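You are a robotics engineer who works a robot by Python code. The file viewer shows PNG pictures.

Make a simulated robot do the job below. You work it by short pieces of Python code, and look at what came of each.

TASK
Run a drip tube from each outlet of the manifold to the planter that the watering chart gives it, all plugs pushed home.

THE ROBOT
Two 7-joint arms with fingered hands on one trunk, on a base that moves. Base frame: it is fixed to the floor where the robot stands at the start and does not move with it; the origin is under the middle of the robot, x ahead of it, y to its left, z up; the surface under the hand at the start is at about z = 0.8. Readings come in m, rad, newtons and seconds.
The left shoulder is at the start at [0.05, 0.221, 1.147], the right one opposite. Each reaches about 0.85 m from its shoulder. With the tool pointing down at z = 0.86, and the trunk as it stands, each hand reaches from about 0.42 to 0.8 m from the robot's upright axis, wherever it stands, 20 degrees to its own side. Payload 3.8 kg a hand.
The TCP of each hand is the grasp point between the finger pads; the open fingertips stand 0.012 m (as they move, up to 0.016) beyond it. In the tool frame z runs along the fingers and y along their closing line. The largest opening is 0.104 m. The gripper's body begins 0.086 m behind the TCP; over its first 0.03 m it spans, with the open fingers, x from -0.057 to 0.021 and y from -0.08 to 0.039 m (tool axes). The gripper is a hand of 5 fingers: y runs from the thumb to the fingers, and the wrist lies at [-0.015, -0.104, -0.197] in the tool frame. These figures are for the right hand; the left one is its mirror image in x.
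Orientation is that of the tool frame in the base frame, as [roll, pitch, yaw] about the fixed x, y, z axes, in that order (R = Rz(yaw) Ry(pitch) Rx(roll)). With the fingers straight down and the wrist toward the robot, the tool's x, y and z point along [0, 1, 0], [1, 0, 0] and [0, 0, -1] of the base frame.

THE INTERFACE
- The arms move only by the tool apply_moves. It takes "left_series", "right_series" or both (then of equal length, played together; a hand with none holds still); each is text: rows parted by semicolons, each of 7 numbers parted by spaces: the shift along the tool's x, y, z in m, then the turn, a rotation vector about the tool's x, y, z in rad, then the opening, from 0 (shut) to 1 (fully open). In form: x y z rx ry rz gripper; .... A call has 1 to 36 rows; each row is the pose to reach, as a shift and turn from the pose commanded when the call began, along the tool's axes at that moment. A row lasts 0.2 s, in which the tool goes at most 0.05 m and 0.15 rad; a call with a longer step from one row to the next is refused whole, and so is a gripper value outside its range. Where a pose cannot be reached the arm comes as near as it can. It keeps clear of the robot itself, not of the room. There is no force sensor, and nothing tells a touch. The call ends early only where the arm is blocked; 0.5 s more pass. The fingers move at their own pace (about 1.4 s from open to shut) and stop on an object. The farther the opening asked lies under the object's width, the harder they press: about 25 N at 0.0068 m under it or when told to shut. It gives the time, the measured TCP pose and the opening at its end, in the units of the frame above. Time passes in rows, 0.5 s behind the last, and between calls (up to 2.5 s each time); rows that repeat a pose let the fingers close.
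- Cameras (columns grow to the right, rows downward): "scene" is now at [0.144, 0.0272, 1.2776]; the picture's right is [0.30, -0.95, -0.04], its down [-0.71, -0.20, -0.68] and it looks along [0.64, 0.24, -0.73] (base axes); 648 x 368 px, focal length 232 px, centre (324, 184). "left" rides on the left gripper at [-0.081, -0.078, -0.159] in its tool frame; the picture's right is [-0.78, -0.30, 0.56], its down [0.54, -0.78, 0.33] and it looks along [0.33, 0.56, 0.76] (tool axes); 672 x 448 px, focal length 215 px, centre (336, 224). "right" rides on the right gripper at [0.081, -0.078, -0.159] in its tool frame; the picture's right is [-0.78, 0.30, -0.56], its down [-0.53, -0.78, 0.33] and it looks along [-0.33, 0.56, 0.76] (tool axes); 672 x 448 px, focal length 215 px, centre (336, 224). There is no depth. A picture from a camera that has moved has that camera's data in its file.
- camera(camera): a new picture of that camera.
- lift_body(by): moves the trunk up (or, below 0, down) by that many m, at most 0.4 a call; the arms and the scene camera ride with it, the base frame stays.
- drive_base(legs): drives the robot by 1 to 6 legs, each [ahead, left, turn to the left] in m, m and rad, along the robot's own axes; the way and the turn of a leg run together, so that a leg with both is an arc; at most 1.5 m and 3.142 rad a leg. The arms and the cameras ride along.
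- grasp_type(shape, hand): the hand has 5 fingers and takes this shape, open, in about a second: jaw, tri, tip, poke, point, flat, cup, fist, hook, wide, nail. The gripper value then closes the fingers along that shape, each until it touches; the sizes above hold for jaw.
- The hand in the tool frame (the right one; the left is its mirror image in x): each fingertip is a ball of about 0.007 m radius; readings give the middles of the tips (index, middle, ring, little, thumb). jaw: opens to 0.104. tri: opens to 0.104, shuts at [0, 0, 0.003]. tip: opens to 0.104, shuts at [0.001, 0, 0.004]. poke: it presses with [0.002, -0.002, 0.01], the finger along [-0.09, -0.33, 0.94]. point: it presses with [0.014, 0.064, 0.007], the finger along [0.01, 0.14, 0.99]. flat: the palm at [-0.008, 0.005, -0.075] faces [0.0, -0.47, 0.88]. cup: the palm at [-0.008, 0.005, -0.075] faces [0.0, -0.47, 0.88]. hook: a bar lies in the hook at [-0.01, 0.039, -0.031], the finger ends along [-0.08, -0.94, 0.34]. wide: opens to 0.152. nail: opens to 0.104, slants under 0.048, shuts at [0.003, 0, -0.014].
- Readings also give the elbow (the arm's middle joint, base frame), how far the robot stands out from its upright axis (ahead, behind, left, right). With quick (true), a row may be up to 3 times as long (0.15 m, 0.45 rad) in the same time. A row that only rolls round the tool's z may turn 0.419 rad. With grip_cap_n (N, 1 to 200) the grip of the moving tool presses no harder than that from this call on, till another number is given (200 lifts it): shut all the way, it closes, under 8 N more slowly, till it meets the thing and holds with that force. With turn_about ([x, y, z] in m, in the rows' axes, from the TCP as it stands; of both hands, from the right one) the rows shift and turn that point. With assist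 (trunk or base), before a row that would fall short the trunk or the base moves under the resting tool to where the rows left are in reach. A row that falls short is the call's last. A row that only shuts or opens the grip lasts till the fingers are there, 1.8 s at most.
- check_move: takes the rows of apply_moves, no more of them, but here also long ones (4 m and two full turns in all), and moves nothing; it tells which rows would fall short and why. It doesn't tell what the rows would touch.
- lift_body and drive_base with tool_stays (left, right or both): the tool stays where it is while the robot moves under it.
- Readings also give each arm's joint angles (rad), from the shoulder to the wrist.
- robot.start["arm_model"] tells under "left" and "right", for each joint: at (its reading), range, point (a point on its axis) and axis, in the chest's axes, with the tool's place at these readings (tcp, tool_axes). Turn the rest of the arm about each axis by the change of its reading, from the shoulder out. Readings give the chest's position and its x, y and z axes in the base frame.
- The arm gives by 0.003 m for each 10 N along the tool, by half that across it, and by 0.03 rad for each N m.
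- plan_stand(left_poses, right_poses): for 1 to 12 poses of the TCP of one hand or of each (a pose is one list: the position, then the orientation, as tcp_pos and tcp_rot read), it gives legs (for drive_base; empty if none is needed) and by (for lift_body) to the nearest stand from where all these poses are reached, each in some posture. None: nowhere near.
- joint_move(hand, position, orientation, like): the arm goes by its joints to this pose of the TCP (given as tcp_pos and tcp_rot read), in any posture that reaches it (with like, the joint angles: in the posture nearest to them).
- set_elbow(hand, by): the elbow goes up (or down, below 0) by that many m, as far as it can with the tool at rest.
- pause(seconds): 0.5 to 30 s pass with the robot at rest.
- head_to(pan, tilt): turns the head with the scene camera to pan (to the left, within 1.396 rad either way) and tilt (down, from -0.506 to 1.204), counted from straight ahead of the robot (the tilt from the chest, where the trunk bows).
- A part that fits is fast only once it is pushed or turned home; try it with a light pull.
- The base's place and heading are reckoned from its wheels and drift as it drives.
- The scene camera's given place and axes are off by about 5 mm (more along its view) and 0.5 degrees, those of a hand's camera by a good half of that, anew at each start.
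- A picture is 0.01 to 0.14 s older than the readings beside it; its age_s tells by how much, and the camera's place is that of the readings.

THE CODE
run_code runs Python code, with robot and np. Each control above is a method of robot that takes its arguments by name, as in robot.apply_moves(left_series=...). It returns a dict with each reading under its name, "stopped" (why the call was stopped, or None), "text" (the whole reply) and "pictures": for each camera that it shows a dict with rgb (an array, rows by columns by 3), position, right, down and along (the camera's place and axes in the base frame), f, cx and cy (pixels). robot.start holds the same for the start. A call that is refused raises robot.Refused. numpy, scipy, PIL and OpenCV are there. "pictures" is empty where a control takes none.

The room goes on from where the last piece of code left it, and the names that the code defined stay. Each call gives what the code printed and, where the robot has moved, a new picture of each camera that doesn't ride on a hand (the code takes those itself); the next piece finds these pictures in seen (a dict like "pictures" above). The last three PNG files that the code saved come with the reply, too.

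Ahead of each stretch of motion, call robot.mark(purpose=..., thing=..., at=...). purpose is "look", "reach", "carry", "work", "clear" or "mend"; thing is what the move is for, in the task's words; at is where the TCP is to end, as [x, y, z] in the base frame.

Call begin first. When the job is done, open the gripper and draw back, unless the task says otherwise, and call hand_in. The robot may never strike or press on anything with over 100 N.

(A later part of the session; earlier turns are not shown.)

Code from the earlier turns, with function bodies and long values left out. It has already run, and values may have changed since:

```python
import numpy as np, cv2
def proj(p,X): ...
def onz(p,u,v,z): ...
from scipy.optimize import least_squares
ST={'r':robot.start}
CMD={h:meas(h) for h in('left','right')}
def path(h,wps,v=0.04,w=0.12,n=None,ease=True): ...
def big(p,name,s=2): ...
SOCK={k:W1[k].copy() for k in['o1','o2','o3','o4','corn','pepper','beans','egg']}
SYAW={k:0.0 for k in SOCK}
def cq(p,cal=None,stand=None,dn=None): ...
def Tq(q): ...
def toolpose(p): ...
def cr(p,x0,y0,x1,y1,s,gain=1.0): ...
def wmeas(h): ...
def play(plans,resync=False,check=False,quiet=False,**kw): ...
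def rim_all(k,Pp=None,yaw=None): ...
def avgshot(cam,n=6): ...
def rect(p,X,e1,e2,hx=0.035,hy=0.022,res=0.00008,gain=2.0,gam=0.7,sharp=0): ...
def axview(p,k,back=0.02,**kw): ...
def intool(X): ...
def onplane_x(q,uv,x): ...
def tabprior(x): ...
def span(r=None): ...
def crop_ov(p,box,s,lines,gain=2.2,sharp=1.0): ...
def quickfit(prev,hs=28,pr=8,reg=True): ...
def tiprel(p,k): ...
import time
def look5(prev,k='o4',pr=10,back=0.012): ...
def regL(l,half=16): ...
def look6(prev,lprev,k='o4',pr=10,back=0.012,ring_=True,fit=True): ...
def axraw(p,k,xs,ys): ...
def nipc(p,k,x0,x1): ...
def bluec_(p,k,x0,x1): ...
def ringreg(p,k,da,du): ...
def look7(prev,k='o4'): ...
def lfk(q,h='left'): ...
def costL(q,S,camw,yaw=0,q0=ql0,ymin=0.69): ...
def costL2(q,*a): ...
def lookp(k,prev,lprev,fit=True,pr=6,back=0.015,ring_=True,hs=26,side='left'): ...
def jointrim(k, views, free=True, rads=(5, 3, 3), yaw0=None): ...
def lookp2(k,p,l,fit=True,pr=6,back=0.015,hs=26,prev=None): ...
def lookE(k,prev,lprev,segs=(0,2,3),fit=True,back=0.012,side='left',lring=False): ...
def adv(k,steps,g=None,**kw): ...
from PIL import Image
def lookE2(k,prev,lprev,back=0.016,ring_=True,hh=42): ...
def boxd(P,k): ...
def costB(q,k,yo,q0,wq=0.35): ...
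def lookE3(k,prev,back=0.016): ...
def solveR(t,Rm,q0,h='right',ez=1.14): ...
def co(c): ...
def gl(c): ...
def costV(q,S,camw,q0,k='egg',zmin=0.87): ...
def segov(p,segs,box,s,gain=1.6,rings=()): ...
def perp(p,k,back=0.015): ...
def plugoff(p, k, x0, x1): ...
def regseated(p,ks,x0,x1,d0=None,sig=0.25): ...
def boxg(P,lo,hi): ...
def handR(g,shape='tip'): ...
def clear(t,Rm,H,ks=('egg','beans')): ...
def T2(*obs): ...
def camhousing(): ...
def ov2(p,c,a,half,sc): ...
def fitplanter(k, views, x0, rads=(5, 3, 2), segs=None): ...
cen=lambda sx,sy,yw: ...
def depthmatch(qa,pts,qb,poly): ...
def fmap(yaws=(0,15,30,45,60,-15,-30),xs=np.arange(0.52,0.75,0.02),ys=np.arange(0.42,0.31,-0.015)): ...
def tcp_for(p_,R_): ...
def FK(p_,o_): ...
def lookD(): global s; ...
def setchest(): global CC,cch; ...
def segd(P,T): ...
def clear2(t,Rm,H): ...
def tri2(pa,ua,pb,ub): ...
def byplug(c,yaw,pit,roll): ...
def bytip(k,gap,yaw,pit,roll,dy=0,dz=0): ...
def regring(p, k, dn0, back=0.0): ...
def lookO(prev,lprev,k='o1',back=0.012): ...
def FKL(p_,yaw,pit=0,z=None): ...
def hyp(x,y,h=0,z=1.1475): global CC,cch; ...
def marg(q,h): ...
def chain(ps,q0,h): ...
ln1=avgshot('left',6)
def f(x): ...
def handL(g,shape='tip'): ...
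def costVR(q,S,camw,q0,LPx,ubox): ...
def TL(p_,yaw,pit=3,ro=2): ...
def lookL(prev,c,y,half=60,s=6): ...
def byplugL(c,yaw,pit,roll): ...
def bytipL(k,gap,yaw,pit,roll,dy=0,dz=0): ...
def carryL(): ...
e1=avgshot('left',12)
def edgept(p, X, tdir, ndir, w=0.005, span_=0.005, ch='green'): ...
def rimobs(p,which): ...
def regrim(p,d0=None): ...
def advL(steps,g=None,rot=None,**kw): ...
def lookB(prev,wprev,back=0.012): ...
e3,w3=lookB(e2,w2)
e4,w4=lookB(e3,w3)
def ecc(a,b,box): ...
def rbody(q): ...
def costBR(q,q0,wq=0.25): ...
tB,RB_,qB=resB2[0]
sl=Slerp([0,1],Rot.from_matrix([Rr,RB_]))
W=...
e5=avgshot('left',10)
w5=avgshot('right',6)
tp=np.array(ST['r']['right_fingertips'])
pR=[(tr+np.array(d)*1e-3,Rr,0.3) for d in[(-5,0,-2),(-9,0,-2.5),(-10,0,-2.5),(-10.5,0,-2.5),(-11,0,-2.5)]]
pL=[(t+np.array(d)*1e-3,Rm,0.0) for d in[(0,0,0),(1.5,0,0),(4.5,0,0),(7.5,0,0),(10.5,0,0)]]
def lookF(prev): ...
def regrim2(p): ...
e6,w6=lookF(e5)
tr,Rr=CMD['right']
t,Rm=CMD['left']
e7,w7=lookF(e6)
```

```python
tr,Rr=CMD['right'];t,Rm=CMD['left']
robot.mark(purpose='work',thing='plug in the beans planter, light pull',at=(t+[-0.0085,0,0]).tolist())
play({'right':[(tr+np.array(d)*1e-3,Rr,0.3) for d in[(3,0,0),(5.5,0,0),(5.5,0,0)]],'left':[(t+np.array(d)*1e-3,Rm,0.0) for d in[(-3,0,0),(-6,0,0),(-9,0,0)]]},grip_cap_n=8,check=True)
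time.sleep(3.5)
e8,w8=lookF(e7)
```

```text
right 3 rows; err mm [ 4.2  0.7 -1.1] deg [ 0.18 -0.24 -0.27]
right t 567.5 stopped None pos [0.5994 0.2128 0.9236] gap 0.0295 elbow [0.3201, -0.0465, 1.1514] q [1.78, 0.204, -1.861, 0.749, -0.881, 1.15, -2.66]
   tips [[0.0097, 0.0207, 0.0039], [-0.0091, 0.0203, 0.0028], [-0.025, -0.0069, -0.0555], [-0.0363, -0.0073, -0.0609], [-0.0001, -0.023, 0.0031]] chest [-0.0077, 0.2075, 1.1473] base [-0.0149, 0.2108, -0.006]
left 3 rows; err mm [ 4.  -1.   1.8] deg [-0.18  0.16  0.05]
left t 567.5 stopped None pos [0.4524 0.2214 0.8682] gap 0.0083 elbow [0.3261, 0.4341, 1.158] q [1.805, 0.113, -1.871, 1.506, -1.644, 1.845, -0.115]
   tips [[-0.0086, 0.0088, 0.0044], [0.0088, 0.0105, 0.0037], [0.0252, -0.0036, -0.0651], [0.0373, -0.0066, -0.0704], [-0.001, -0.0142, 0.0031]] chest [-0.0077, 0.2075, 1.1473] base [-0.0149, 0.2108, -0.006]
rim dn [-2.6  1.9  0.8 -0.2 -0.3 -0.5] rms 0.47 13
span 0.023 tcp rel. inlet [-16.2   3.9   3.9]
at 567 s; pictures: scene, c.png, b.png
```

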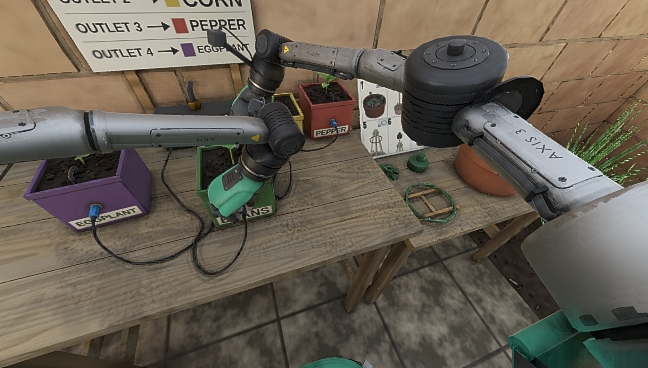

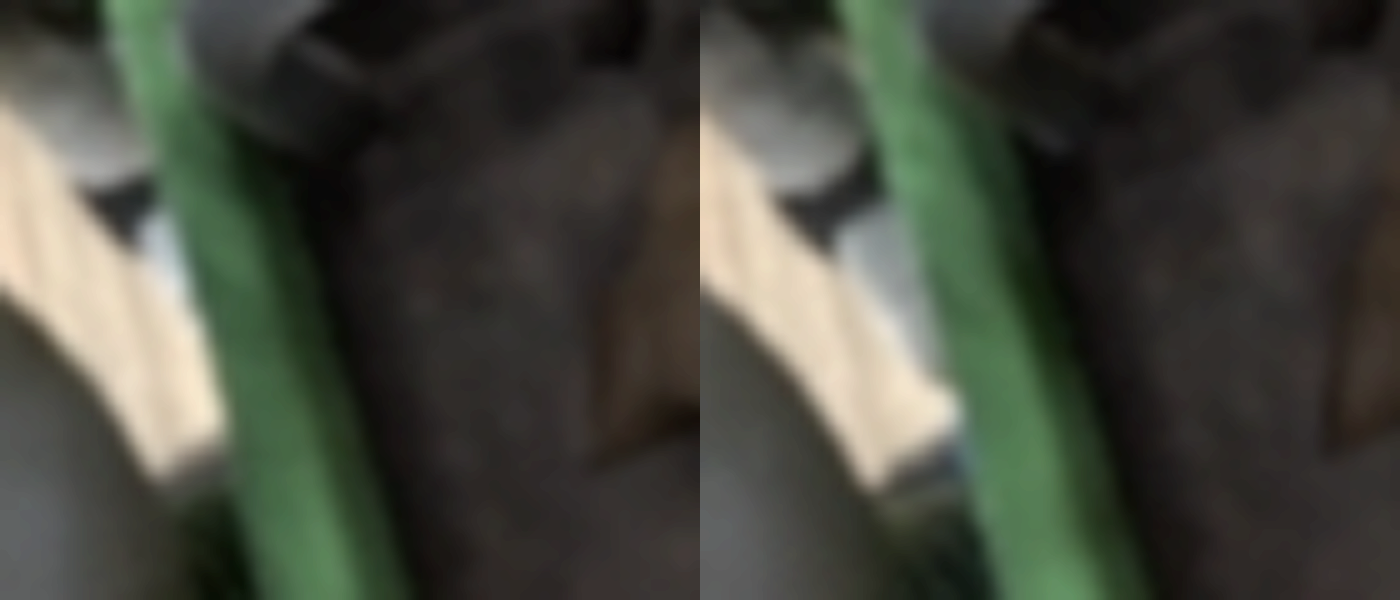

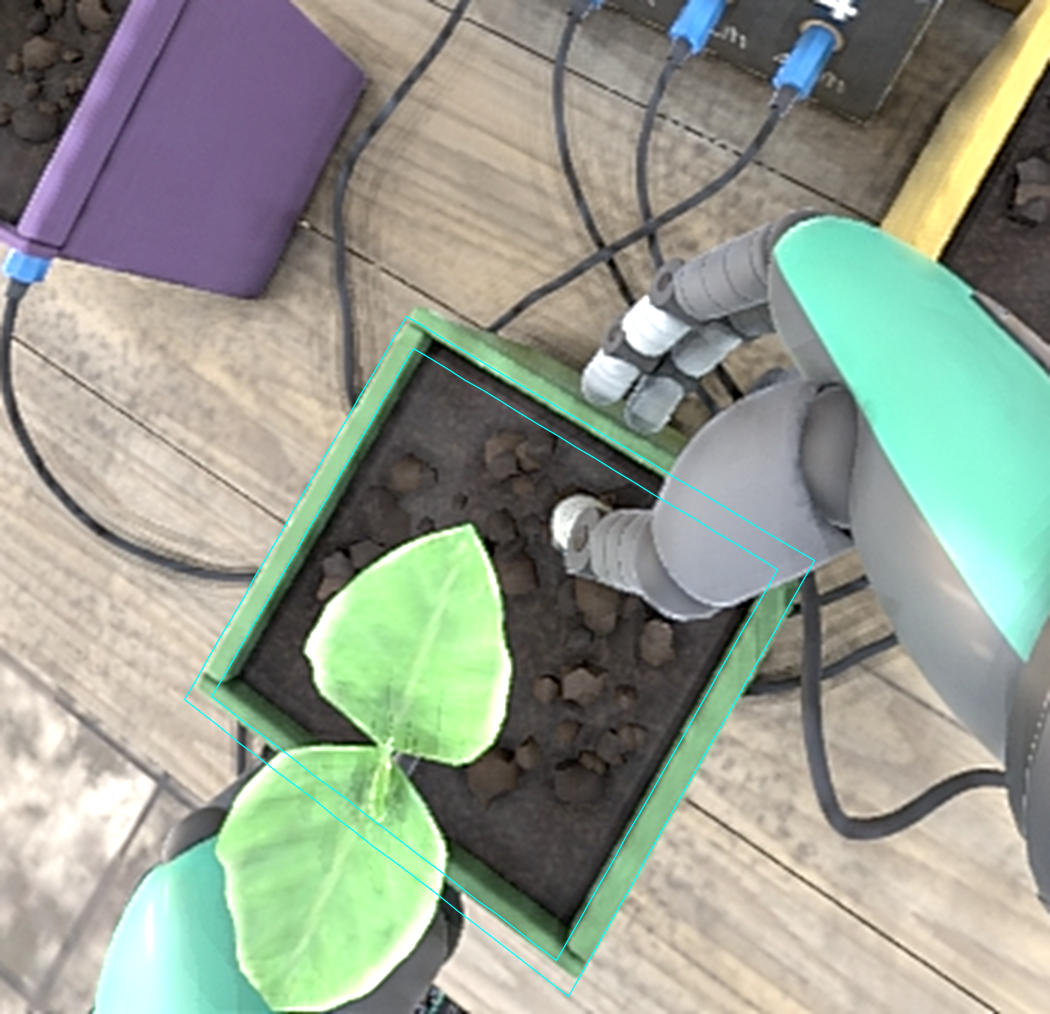

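```python
Image.fromarray(np.vstack([axview(p_,'beans',back=0.035,sharp=1.0,gain=2.2,hx=0.025,hy=0.007,res=0.00005) for p_ in(e3,e4,e7,e8)])).save('a.png')
print([cq(p_)['position'].round(4) for p_ in(e3,e4,e7,e8)])
```

```text
left perp [-0.     0.949  0.315]
left perp [-0.     0.951  0.311]
left perp [-0.     0.95   0.313]
left perp [-0.     0.95   0.311]
[array([0.5014, 0.1604, 1.0341]), array([0.5079, 0.1612, 1.0341]), array([0.5151, 0.1608, 1.0337]), array([0.5123, 0.1608, 1.0349])]
at 567 s; pictures: a.png
```

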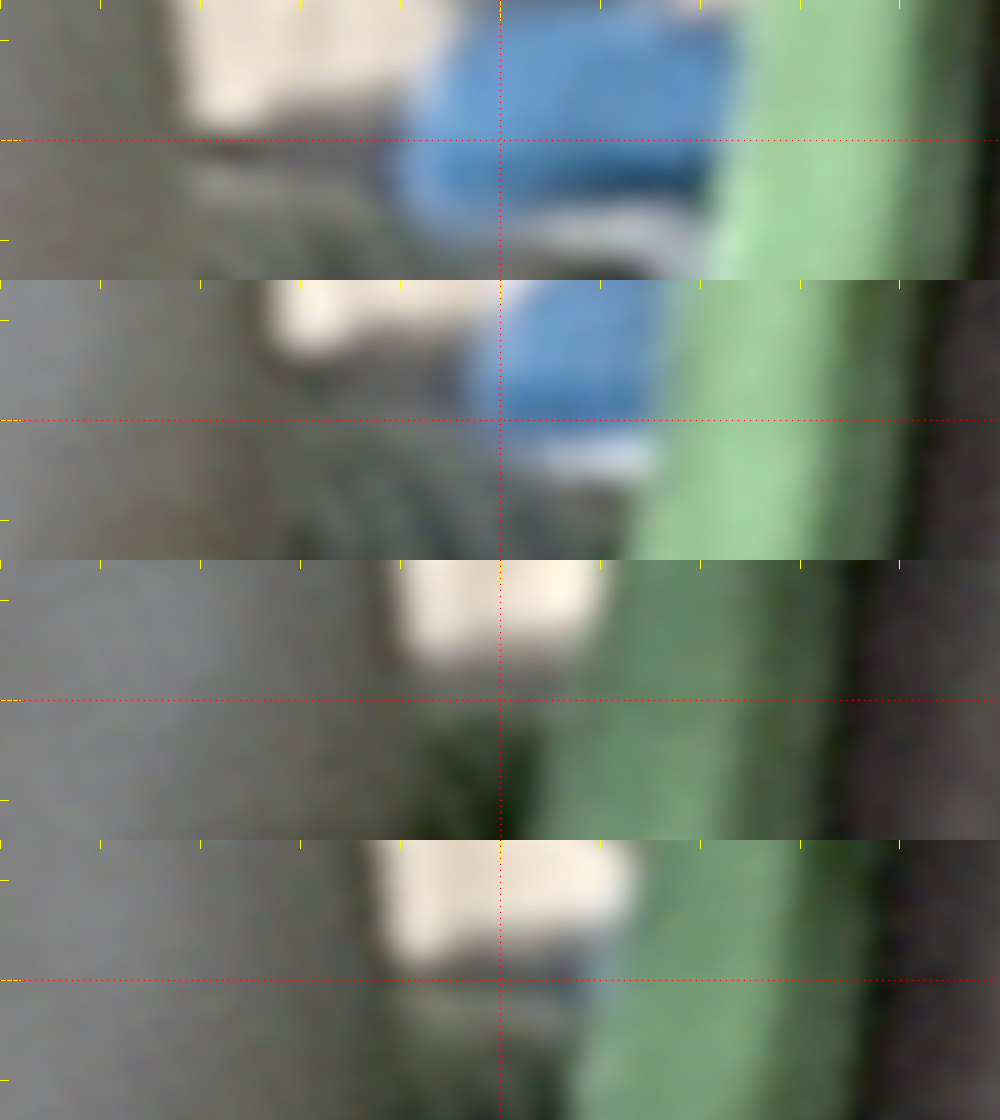

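```python
w8=avgshot('right',10);w8['dn']=np.zeros(6);big(w8,'a.png')
def axv(p,k,**kw):
    import io,contextlib
    with contextlib.redirect_stdout(io.StringIO()):return axview(p,k,**kw)
print(cq(w8)['position'].round(3),[proj(cq(w8),SOCK[k_]).round() for k_ in('o1','o2','o3','o4','egg')])
Image.fromarray(np.vstack([axv(w8,k_,back=0.012,gain=1.6,hx=0.03,hy=0.0125,res=0.00008) for k_ in('o1','o2','o3','o4')])).save('b.png')
Image.fromarray(np.vstack([axv(p_,'egg',back=0.012,gain=1.9,sharp=1.0,hx=0.035,hy=0.015,res=0.00008) for p_ in(e1,ln1,w8)])).save('c.png');print([cq(p_)['position'].round(3) for p_ in(e1,ln1,w8)])
```

```text
[0.624 0.194 1.118] [array([303.,  78.]), array([334.,  92.]), array([367., 107.]), array([403., 123.]), array([146., 185.])]
[array([0.479, 0.156, 1.035]), array([0.384, 0.545, 1.165]), array([0.624, 0.194, 1.118])]
at 567 s; pictures: a.png, b.png, c.png
```

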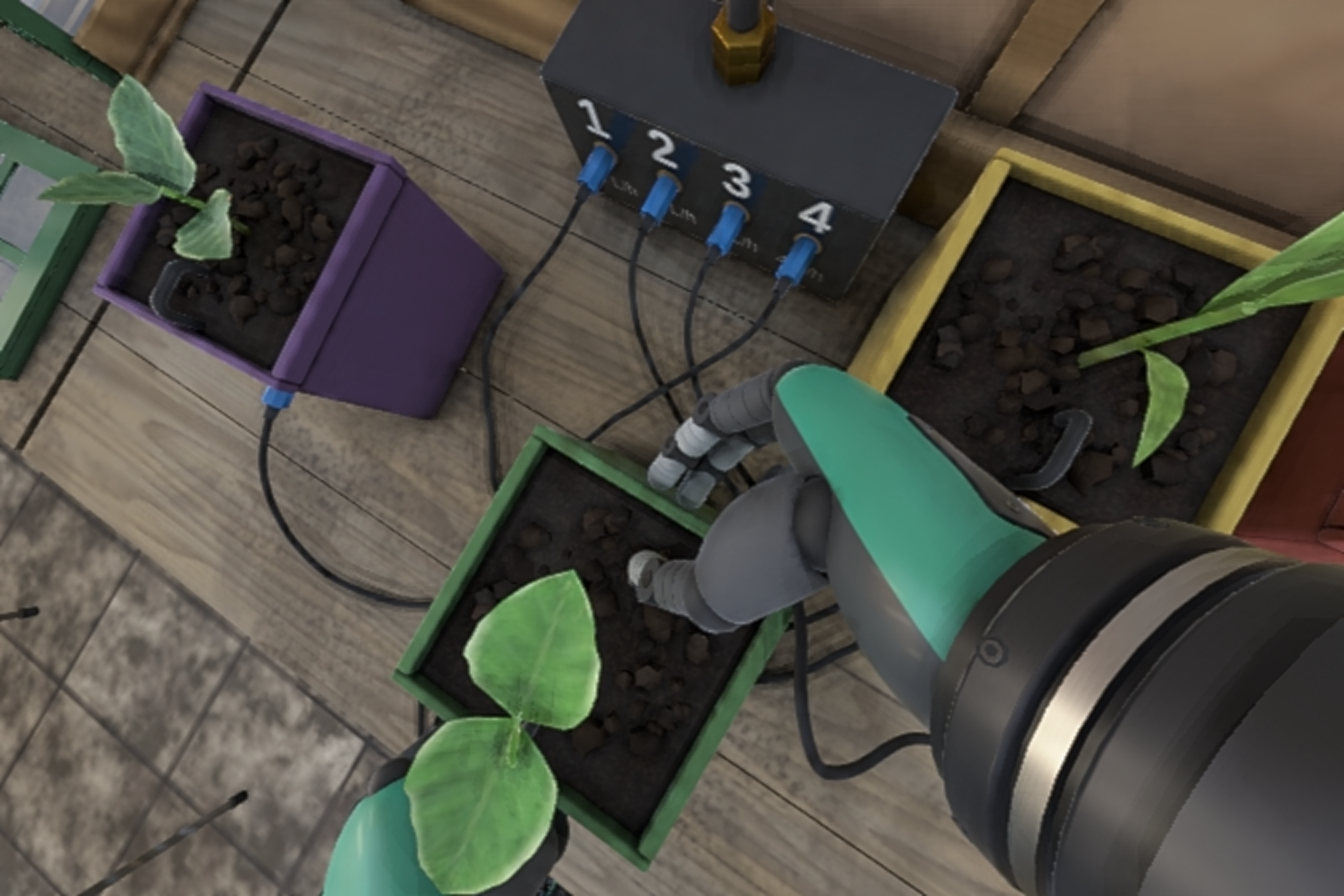

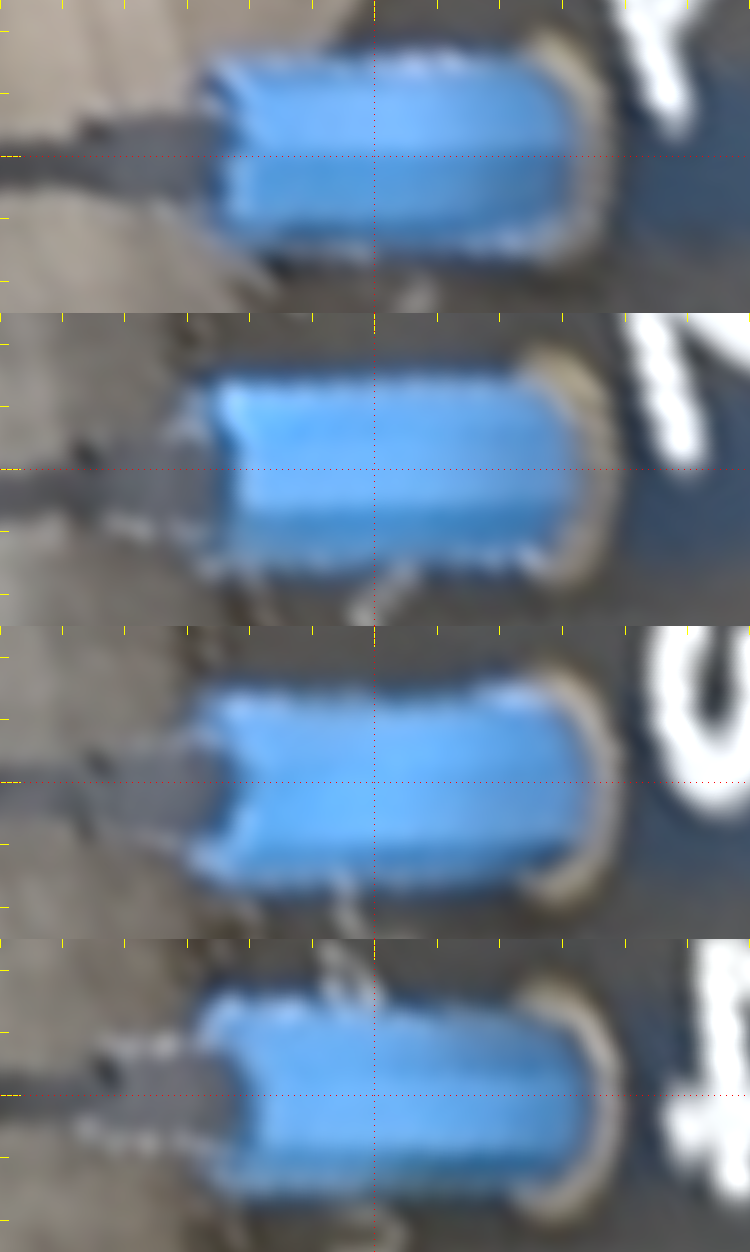

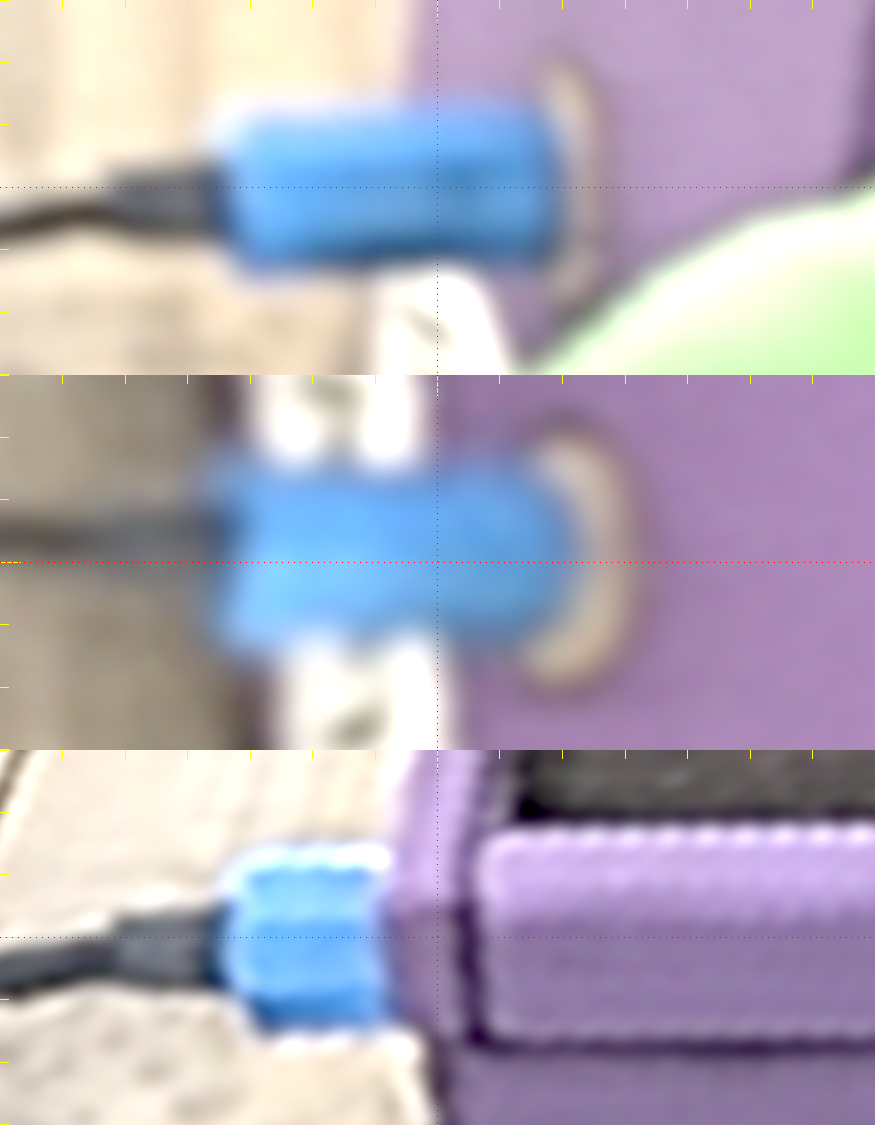

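```python
import inspect
print(wmeas('left')[0],wmeas('right')[0])
t,Rm=CMD['left']
robot.mark(purpose='clear',thing='beans plug',at=[0.44,0.22,0.93])
pl=[(t+np.array([0.002,0,0.0005]),Rm,0.0),(t+np.array([0.003,0,0.001]),Rm,0.1),(t+np.array([0.002,0,0.001]),Rm,0.22),(t+np.array([-0.002,0,0.002]),Rm,0.24),(t+np.array([-0.006,0,0.006]),Rm,0.24),(t+np.array([-0.009,0,0.018]),Rm,0.24),(t+np.array([-0.012,0,0.036]),Rm,0.24),(t+np.array([-0.014,0,0.052]),Rm,0.24)]
r=play({'left':pl},check=True,grip_cap_n=8)
import time; time.sleep(3)
pL=robot.camera(camera='left')['pictures']['left']; pR=robot.camera(camera='right')['pictures']['right']
from PIL import Image
Image.fromarray(pL['rgb']).resize((1344,896),Image.LANCZOS).save('L.png');Image.fromarray(pR['rgb']).resize((1344,896),Image.LANCZOS).save('R.png')
```

```text
[0.4502831  0.21843876 0.8682    ] [0.59731936 0.21048264 0.9236    ]
left 8 rows; err mm [1.6 1.9 2. ] deg [-0.06  0.05  0.12]
left t 569.7 stopped None pos [0.436  0.2243 0.9204] gap 0.0261 elbow [0.3177, 0.44, 1.2084] q [1.991, 0.129, -1.899, 1.6, -1.468, 1.841, -0.089]
   tips [[-0.0092, 0.0202, 0.0043], [0.0088, 0.0191, 0.0044], [0.0249, -0.0069, -0.0555], [0.0368, -0.0082, -0.0626], [-0.0005, -0.0208, 0.0025]] chest [-0.0069, 0.2096, 1.1438] base [-0.0152, 0.2108, -0.006]
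at 570 s; pictures: scene, L.png, R.png
```

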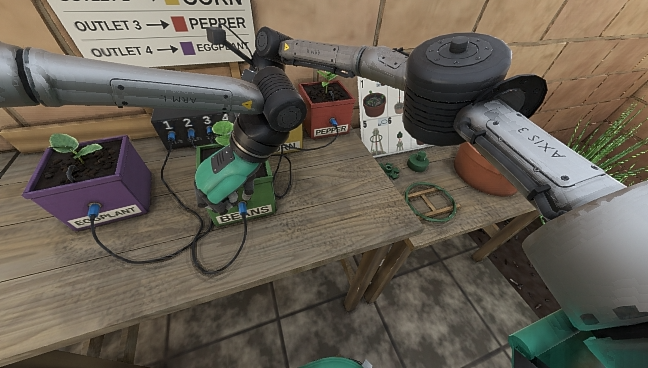

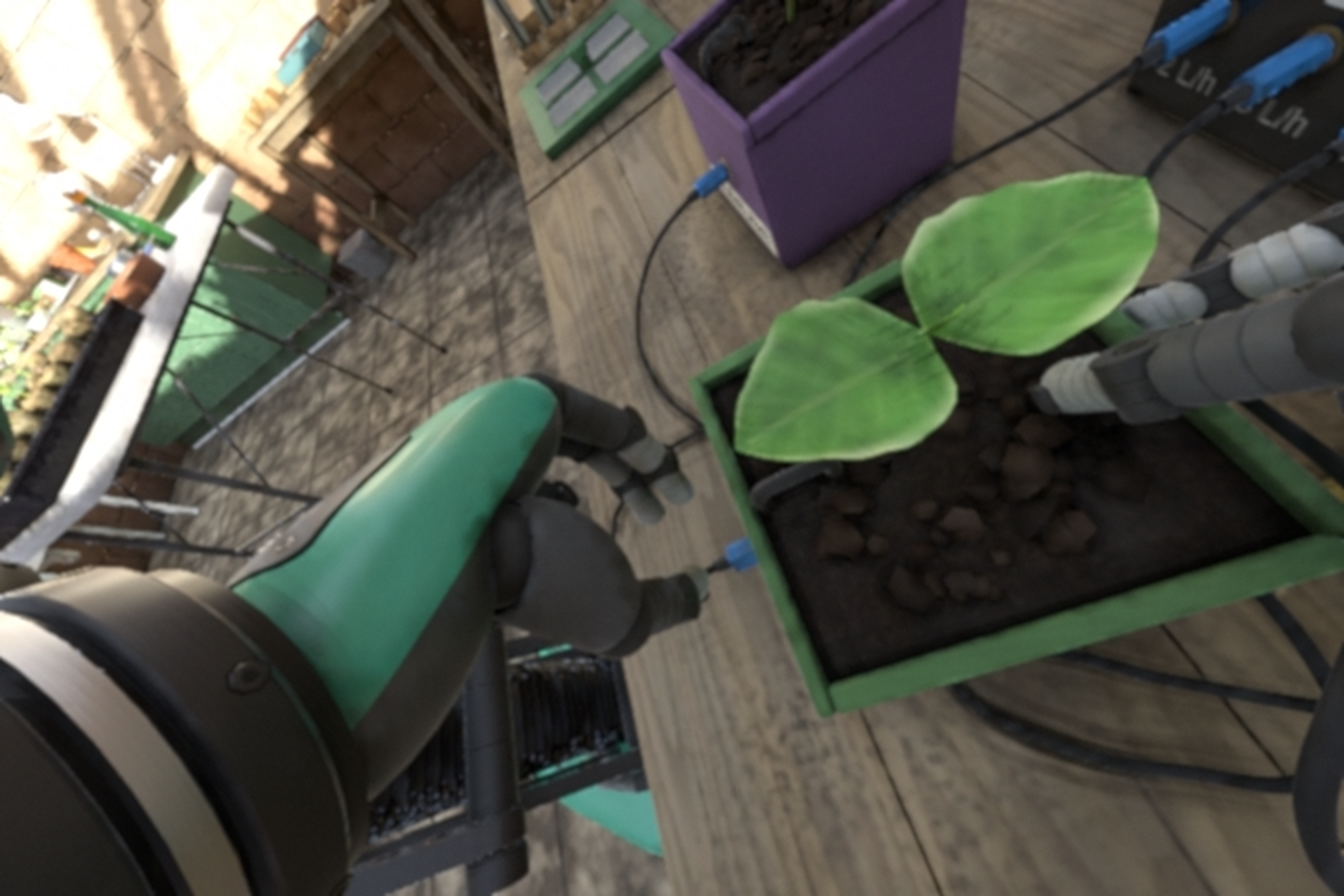

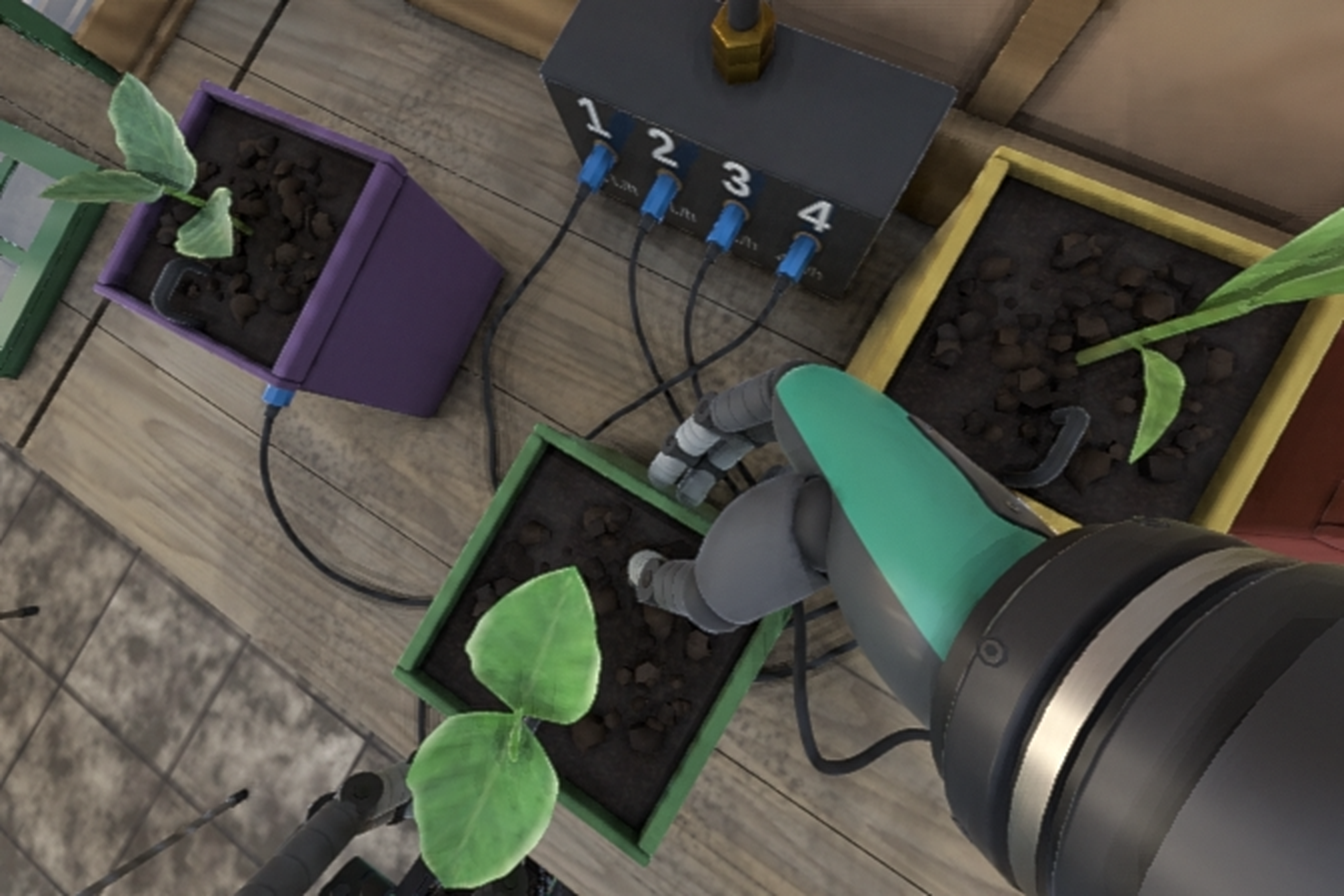

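```python
t,Rm=CMD['left']
robot.mark(purpose='clear',thing='beans plug',at=[0.35,0.28,0.94])
pl=path('left',[(np.array([0.405,0.235,0.935]),Rm,0.4),(np.array([0.35,0.28,0.94]),Rm,0.7)],v=0.03)
r=play({'left':pl},check=True)
time.sleep(3)
```

```text
left 6 rows; err mm [1.9 0.1 0.6] deg [-0.16 -0.07  0.16]
left t 571.4 stopped None pos [0.3543 0.2835 0.9406] gap 0.0726 elbow [0.2902, 0.4998, 1.2593] q [2.211, 0.332, -1.976, 2.054, -1.311, 1.751, 0.091]
   tips [[-0.0093, 0.0423, 0.0031], [0.0087, 0.0439, 0.0046], [0.0249, -0.0069, -0.0555], [0.0356, -0.0087, -0.0625], [0.0003, -0.0444, 0.0033]] chest [-0.0071, 0.21, 1.1426] base [-0.0152, 0.2109, -0.006]
at 571 s; pictures: scene
```

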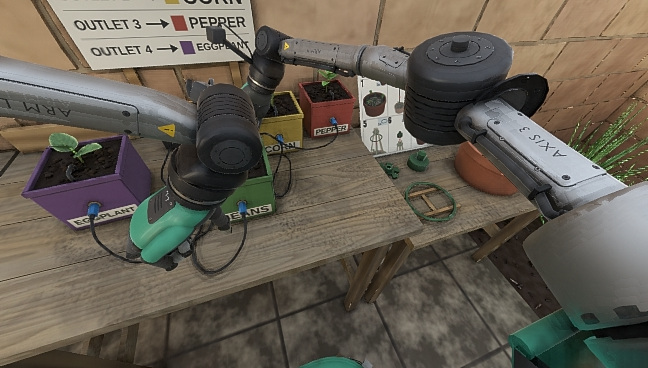

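```python
pL=avgshot('left'); pL['dn']=np.zeros(6)
Image.fromarray(pL['rgb']).resize((1344,896),Image.LANCZOS).save('L.png')
print(pL['position'])
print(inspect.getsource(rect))
o=axview(pL,'beans'); print(type(o))
try: o.save('A.png')
except Exception as e: Image.fromarray(o).save('A.png')
```

```text
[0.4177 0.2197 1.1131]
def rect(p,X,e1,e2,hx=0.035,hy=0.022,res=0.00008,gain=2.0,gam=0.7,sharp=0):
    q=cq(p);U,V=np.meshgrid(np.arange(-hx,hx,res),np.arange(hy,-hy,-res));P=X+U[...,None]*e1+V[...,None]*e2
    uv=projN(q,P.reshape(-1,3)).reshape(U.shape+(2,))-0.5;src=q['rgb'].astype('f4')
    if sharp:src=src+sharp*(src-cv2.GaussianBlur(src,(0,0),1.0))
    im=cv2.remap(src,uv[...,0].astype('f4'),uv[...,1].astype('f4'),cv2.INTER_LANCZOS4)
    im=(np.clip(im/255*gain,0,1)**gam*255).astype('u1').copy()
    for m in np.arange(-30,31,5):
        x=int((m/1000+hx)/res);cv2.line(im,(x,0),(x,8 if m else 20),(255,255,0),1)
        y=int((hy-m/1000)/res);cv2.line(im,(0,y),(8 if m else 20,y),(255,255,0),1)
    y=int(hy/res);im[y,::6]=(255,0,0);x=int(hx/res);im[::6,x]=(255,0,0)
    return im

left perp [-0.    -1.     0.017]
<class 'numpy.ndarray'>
at 571 s; pictures: L.png, A.png
```

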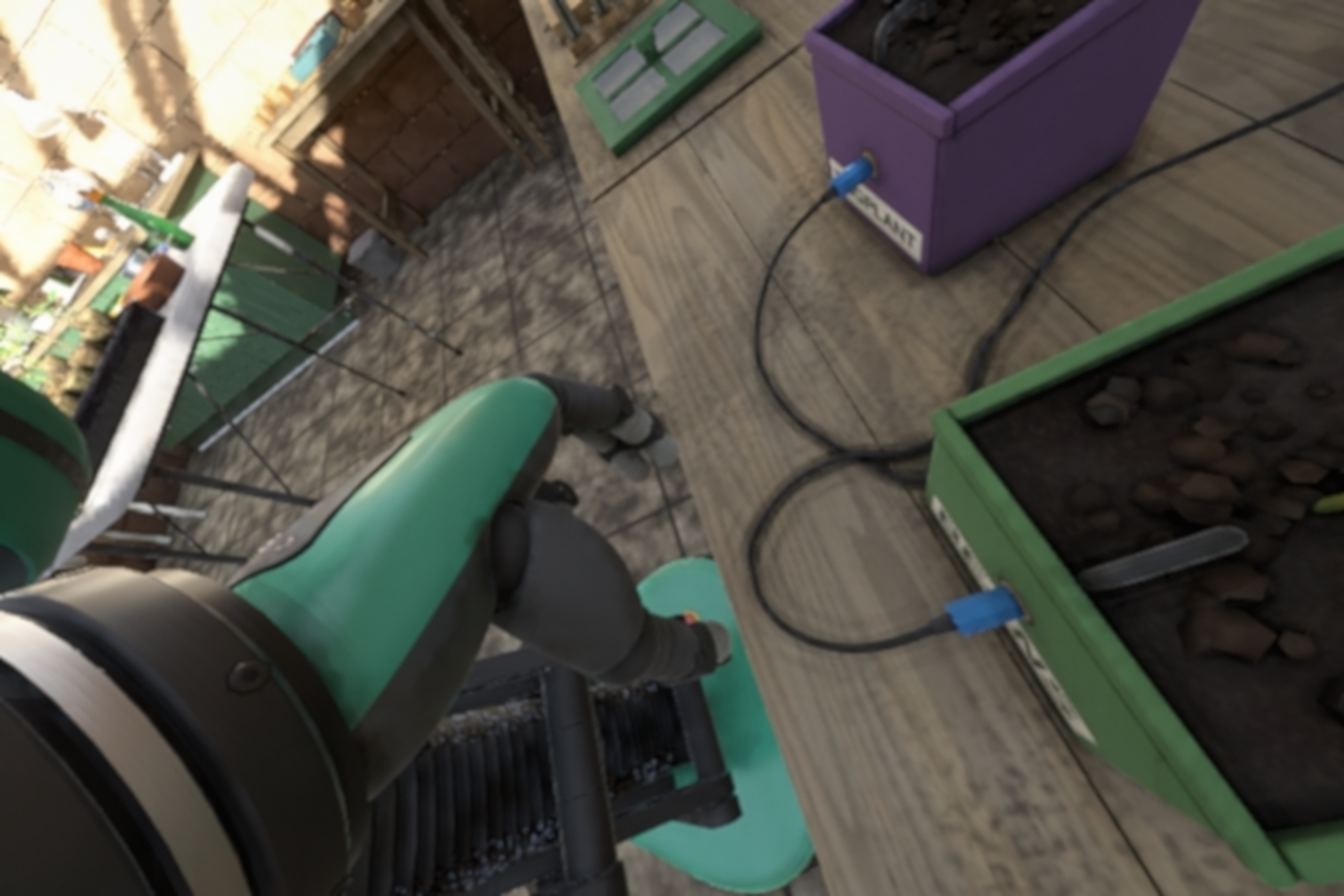

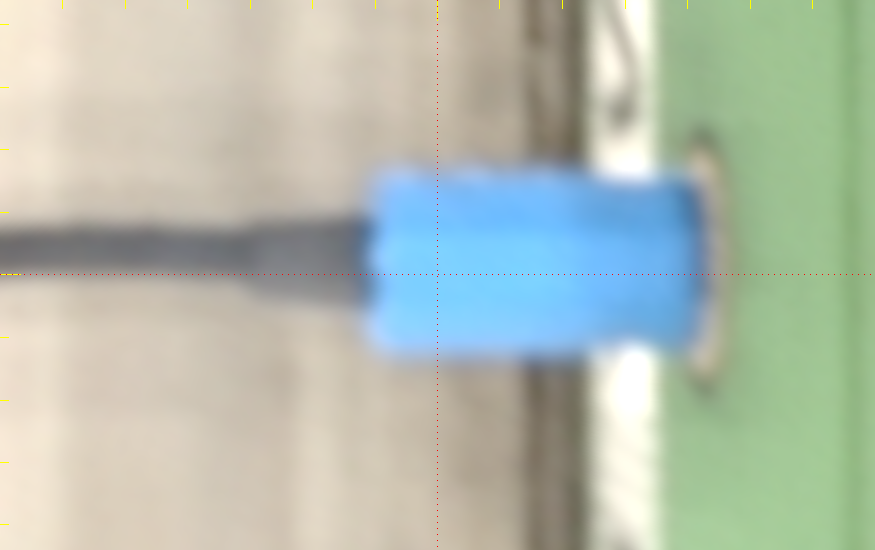

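```python
t,Rm=CMD['right']
robot.mark(purpose='clear',thing='beans planter',at=[0.42,-0.06,0.98])
wp=[(np.array([0.600,0.210,0.932]),Rm,0.3),(np.array([0.606,0.205,0.975]),Rm,0.3),(np.array([0.592,0.11,1.015]),W[1][1],0.45),(np.array([0.505,0.01,0.99]),W[0][1],0.8),(np.array([0.43,-0.04,0.96]),W[0][1],1.0)]
pl=path('right',wp,v=0.03)
tl,Rl=CMD['left']
print(len(pl))
pll=[(tl+(np.array([-0.01,0.05,0.05]))*s,Rl,0.7+0.3*s) for s in (0.5-0.5*np.cos(np.linspace(0,np.pi,7)[1:]))]
r=play({'right':pl,'left':pll},check=True,grip_cap_n=200)
time.sleep(3)
pR=avgshot('right'); pR['dn']=np.zeros(6)
pL=avgshot('left'); pL['dn']=np.zeros(6)
pS=avgshot('scene'); pS['dn']=np.zeros(6)
Image.fromarray(pL['rgb']).resize((1344,896),Image.LANCZOS).save('L.png');Image.fromarray(pR['rgb']).resize((1344,896),Image.LANCZOS).save('R.png')
Image.fromarray(pS['rgb']).crop((0,60,400,300)).resize((1600,960),Image.LANCZOS).save('S.png')
```

```text
15
right 15 rows; err mm [ 1.   2.5 -0.1] deg [-0.04  0.21  0.01]
right t 575.4 stopped None pos [ 0.432  -0.0345  0.9599] gap 0.0965 elbow [0.0785, -0.3032, 1.1472] q [1.97, 1.489, -1.904, 1.939, -1.075, 0.925, -2.494]
   tips [[0.0082, 0.0583, 0.0031], [-0.0095, 0.0589, 0.0036], [-0.025, -0.0069, -0.0555], [-0.0363, -0.0073, -0.0609], [0.0012, -0.0586, 0.0025]] chest [-0.0077, 0.2085, 1.1464] base [-0.0152, 0.2108, -0.006]
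left 15 rows; err mm [3.3 0.1 2. ] deg [-0.06  0.05  0.12]
left t 575.4 stopped None pos [0.3459 0.3335 0.992 ] gap 0.1029 elbow [0.2504, 0.5486, 1.2967] q [2.381, 0.51, -2.004, 2.175, -1.246, 1.782, -0.014]
   tips [[-0.0084, 0.0568, 0.0036], [0.0089, 0.0589, 0.0038], [0.0249, -0.0069, -0.0555], [0.0356, -0.0087, -0.0625], [-0.0003, -0.0588, 0.0015]] chest [-0.0077, 0.2085, 1.1464] base [-0.0152, 0.2108, -0.006]
at 578 s; pictures: scene, L.png, R.png, S.png
```

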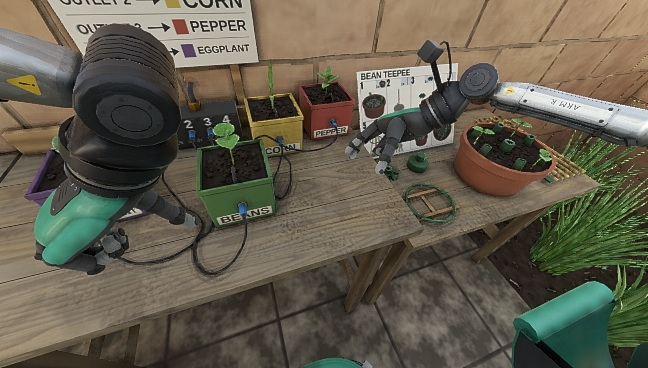

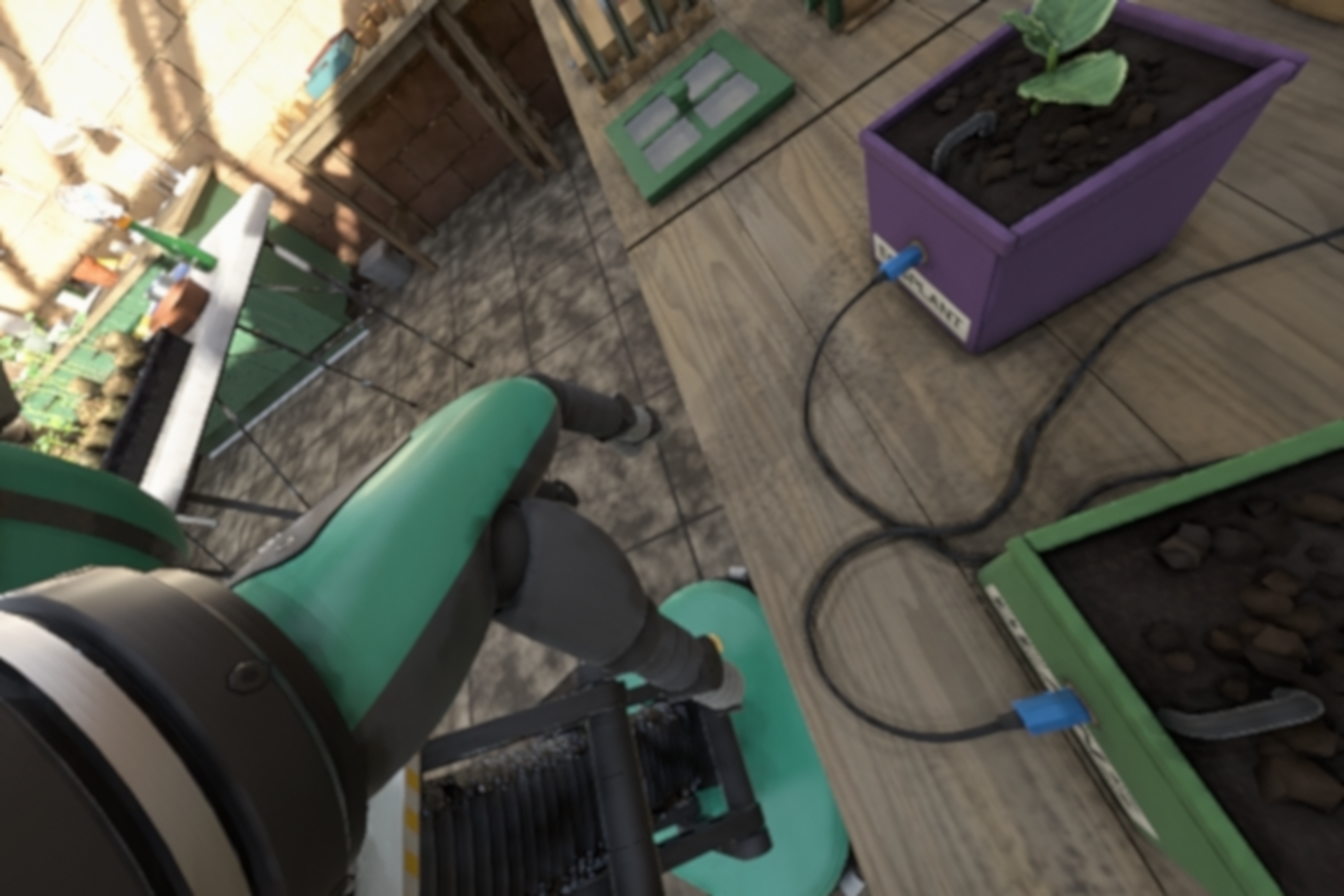

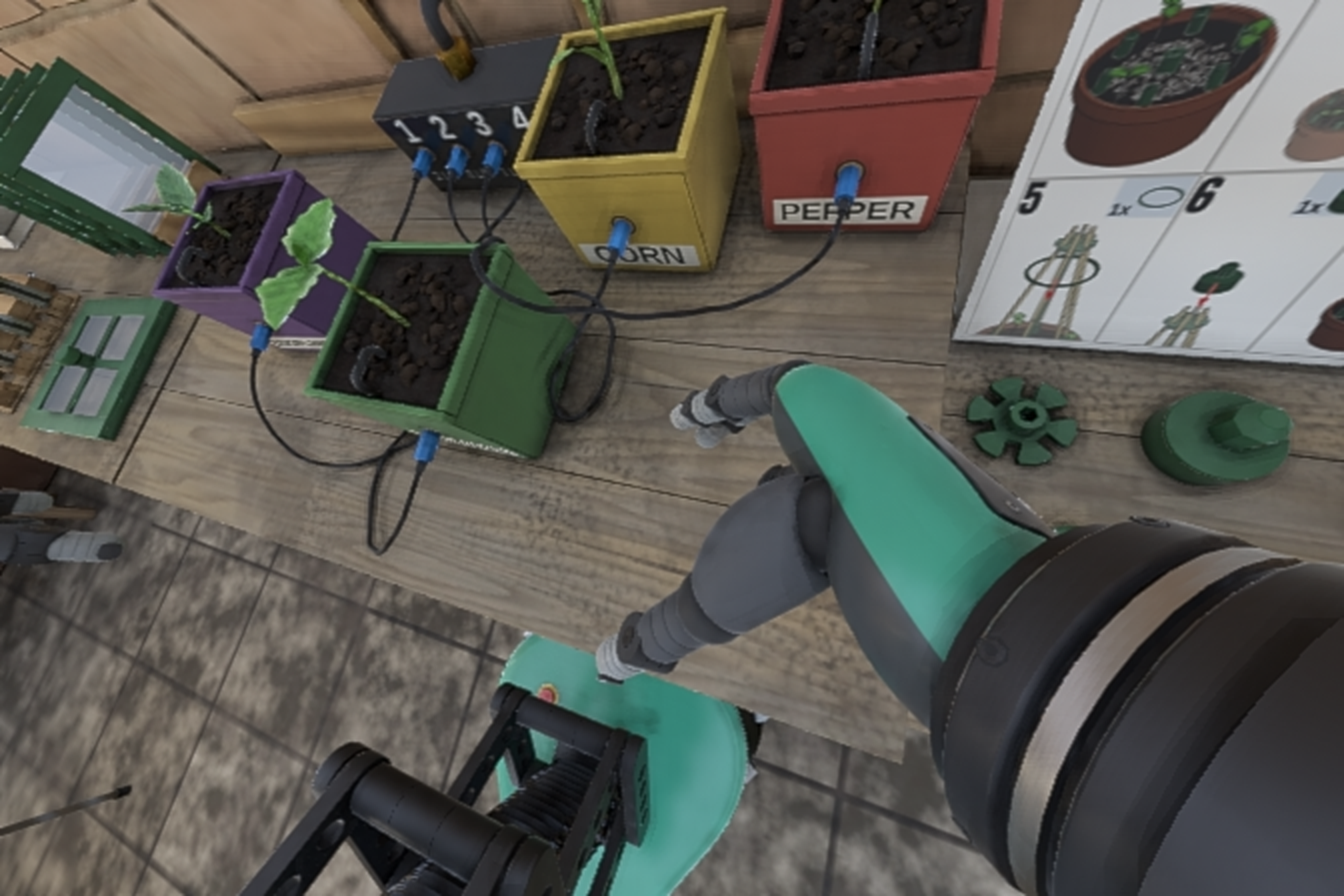

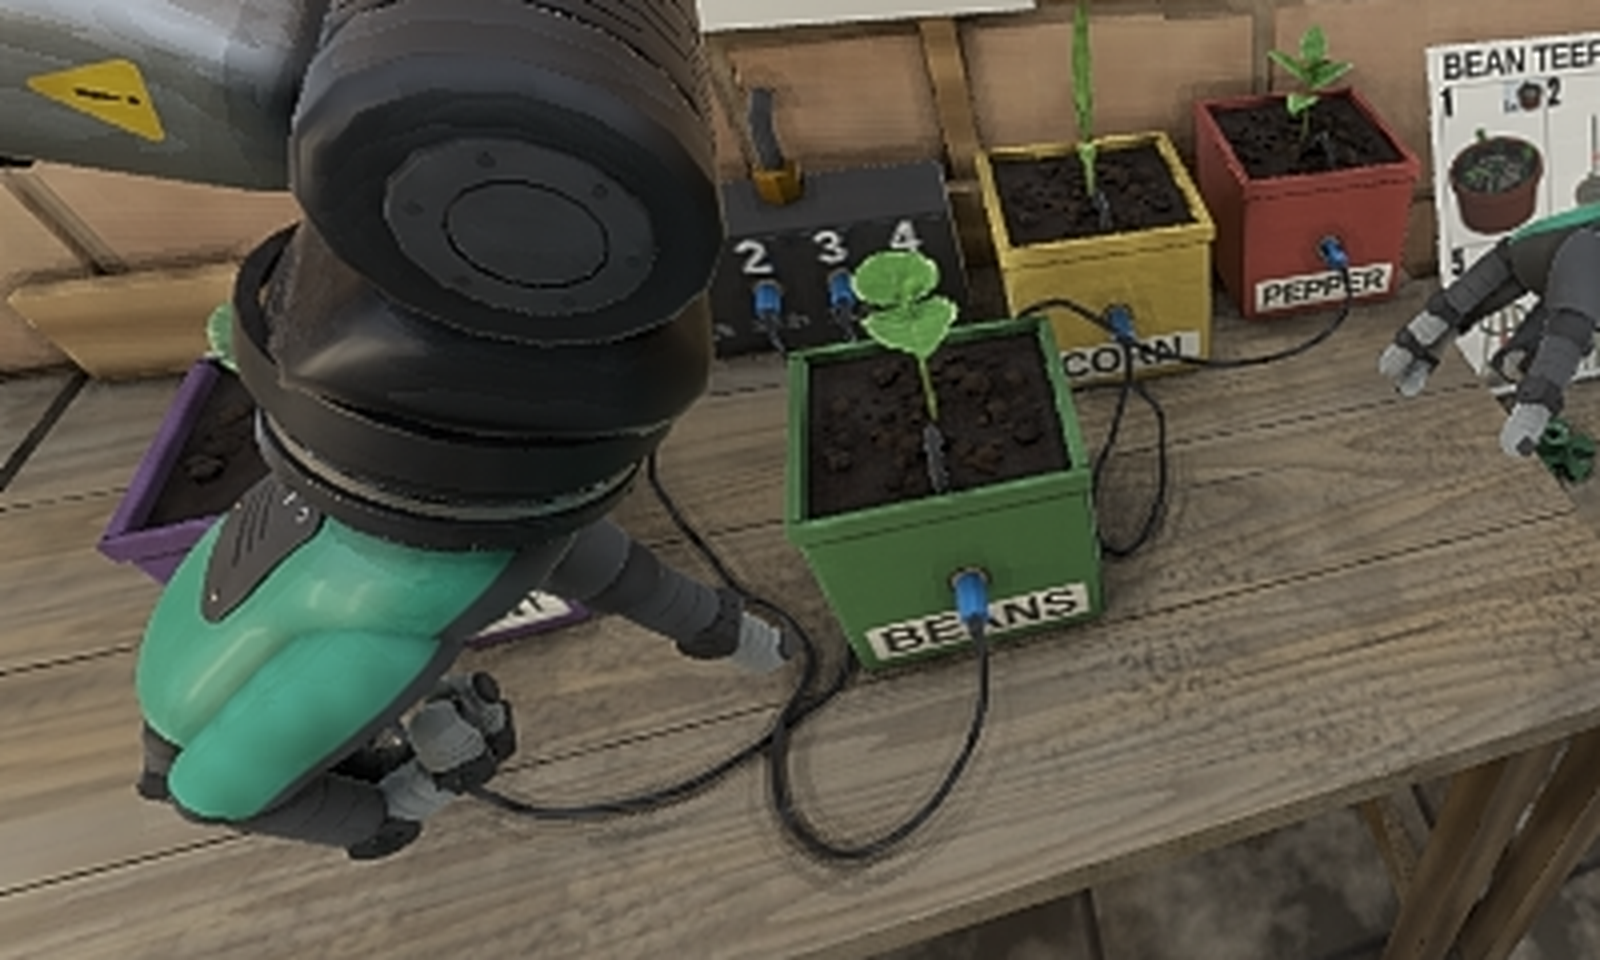

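```python
def crop(p,cx,cy,h=22,s=10):
    a=p['rgb'].astype('f4');im=Image.fromarray((np.clip(a/255*1.4,0,1)**0.8*255).astype('u1')).crop((cx-h,cy-h,cx+h,cy+h)).resize((2*h*s,2*h*s),Image.LANCZOS);return np.array(im)
row1=np.hstack([crop(pL,452,131),crop(pL,527,355),crop(pR,310,118),crop(pR,424,92)])
row2=np.hstack([crop(pR,212,81),crop(pR,238,80),crop(pR,213,222),crop(pR,130,168)])
Image.fromarray(np.vstack([row1,row2])).save('A.png')
print(SOCK,SYAW)
```

```text
{'o1': array([0.77767751, 0.3763134 , 0.85505398]), 'o2': array([0.77779937, 0.32645857, 0.85512068]), 'o3': array([0.77794152, 0.27660404, 0.85514812]), 'o4': array([0.77809065, 0.22678282, 0.8552022 ]), 'corn': array([0.67328674, 0.09420459, 0.8636538 ]), 'pepper': array([ 0.7178, -0.0838,  0.8636]), 'beans': array([0.46168366, 0.21689511, 0.86362406]), 'egg': array([0.5445    , 0.4955    , 0.86348296])} {'o1': 0.0, 'o2': 0.0, 'o3': 0.0, 'o4': 0.0, 'corn': 0.0, 'pepper': -0.2, 'beans': 0.0, 'egg': 4.0}
at 578 s; pictures: A.png
```

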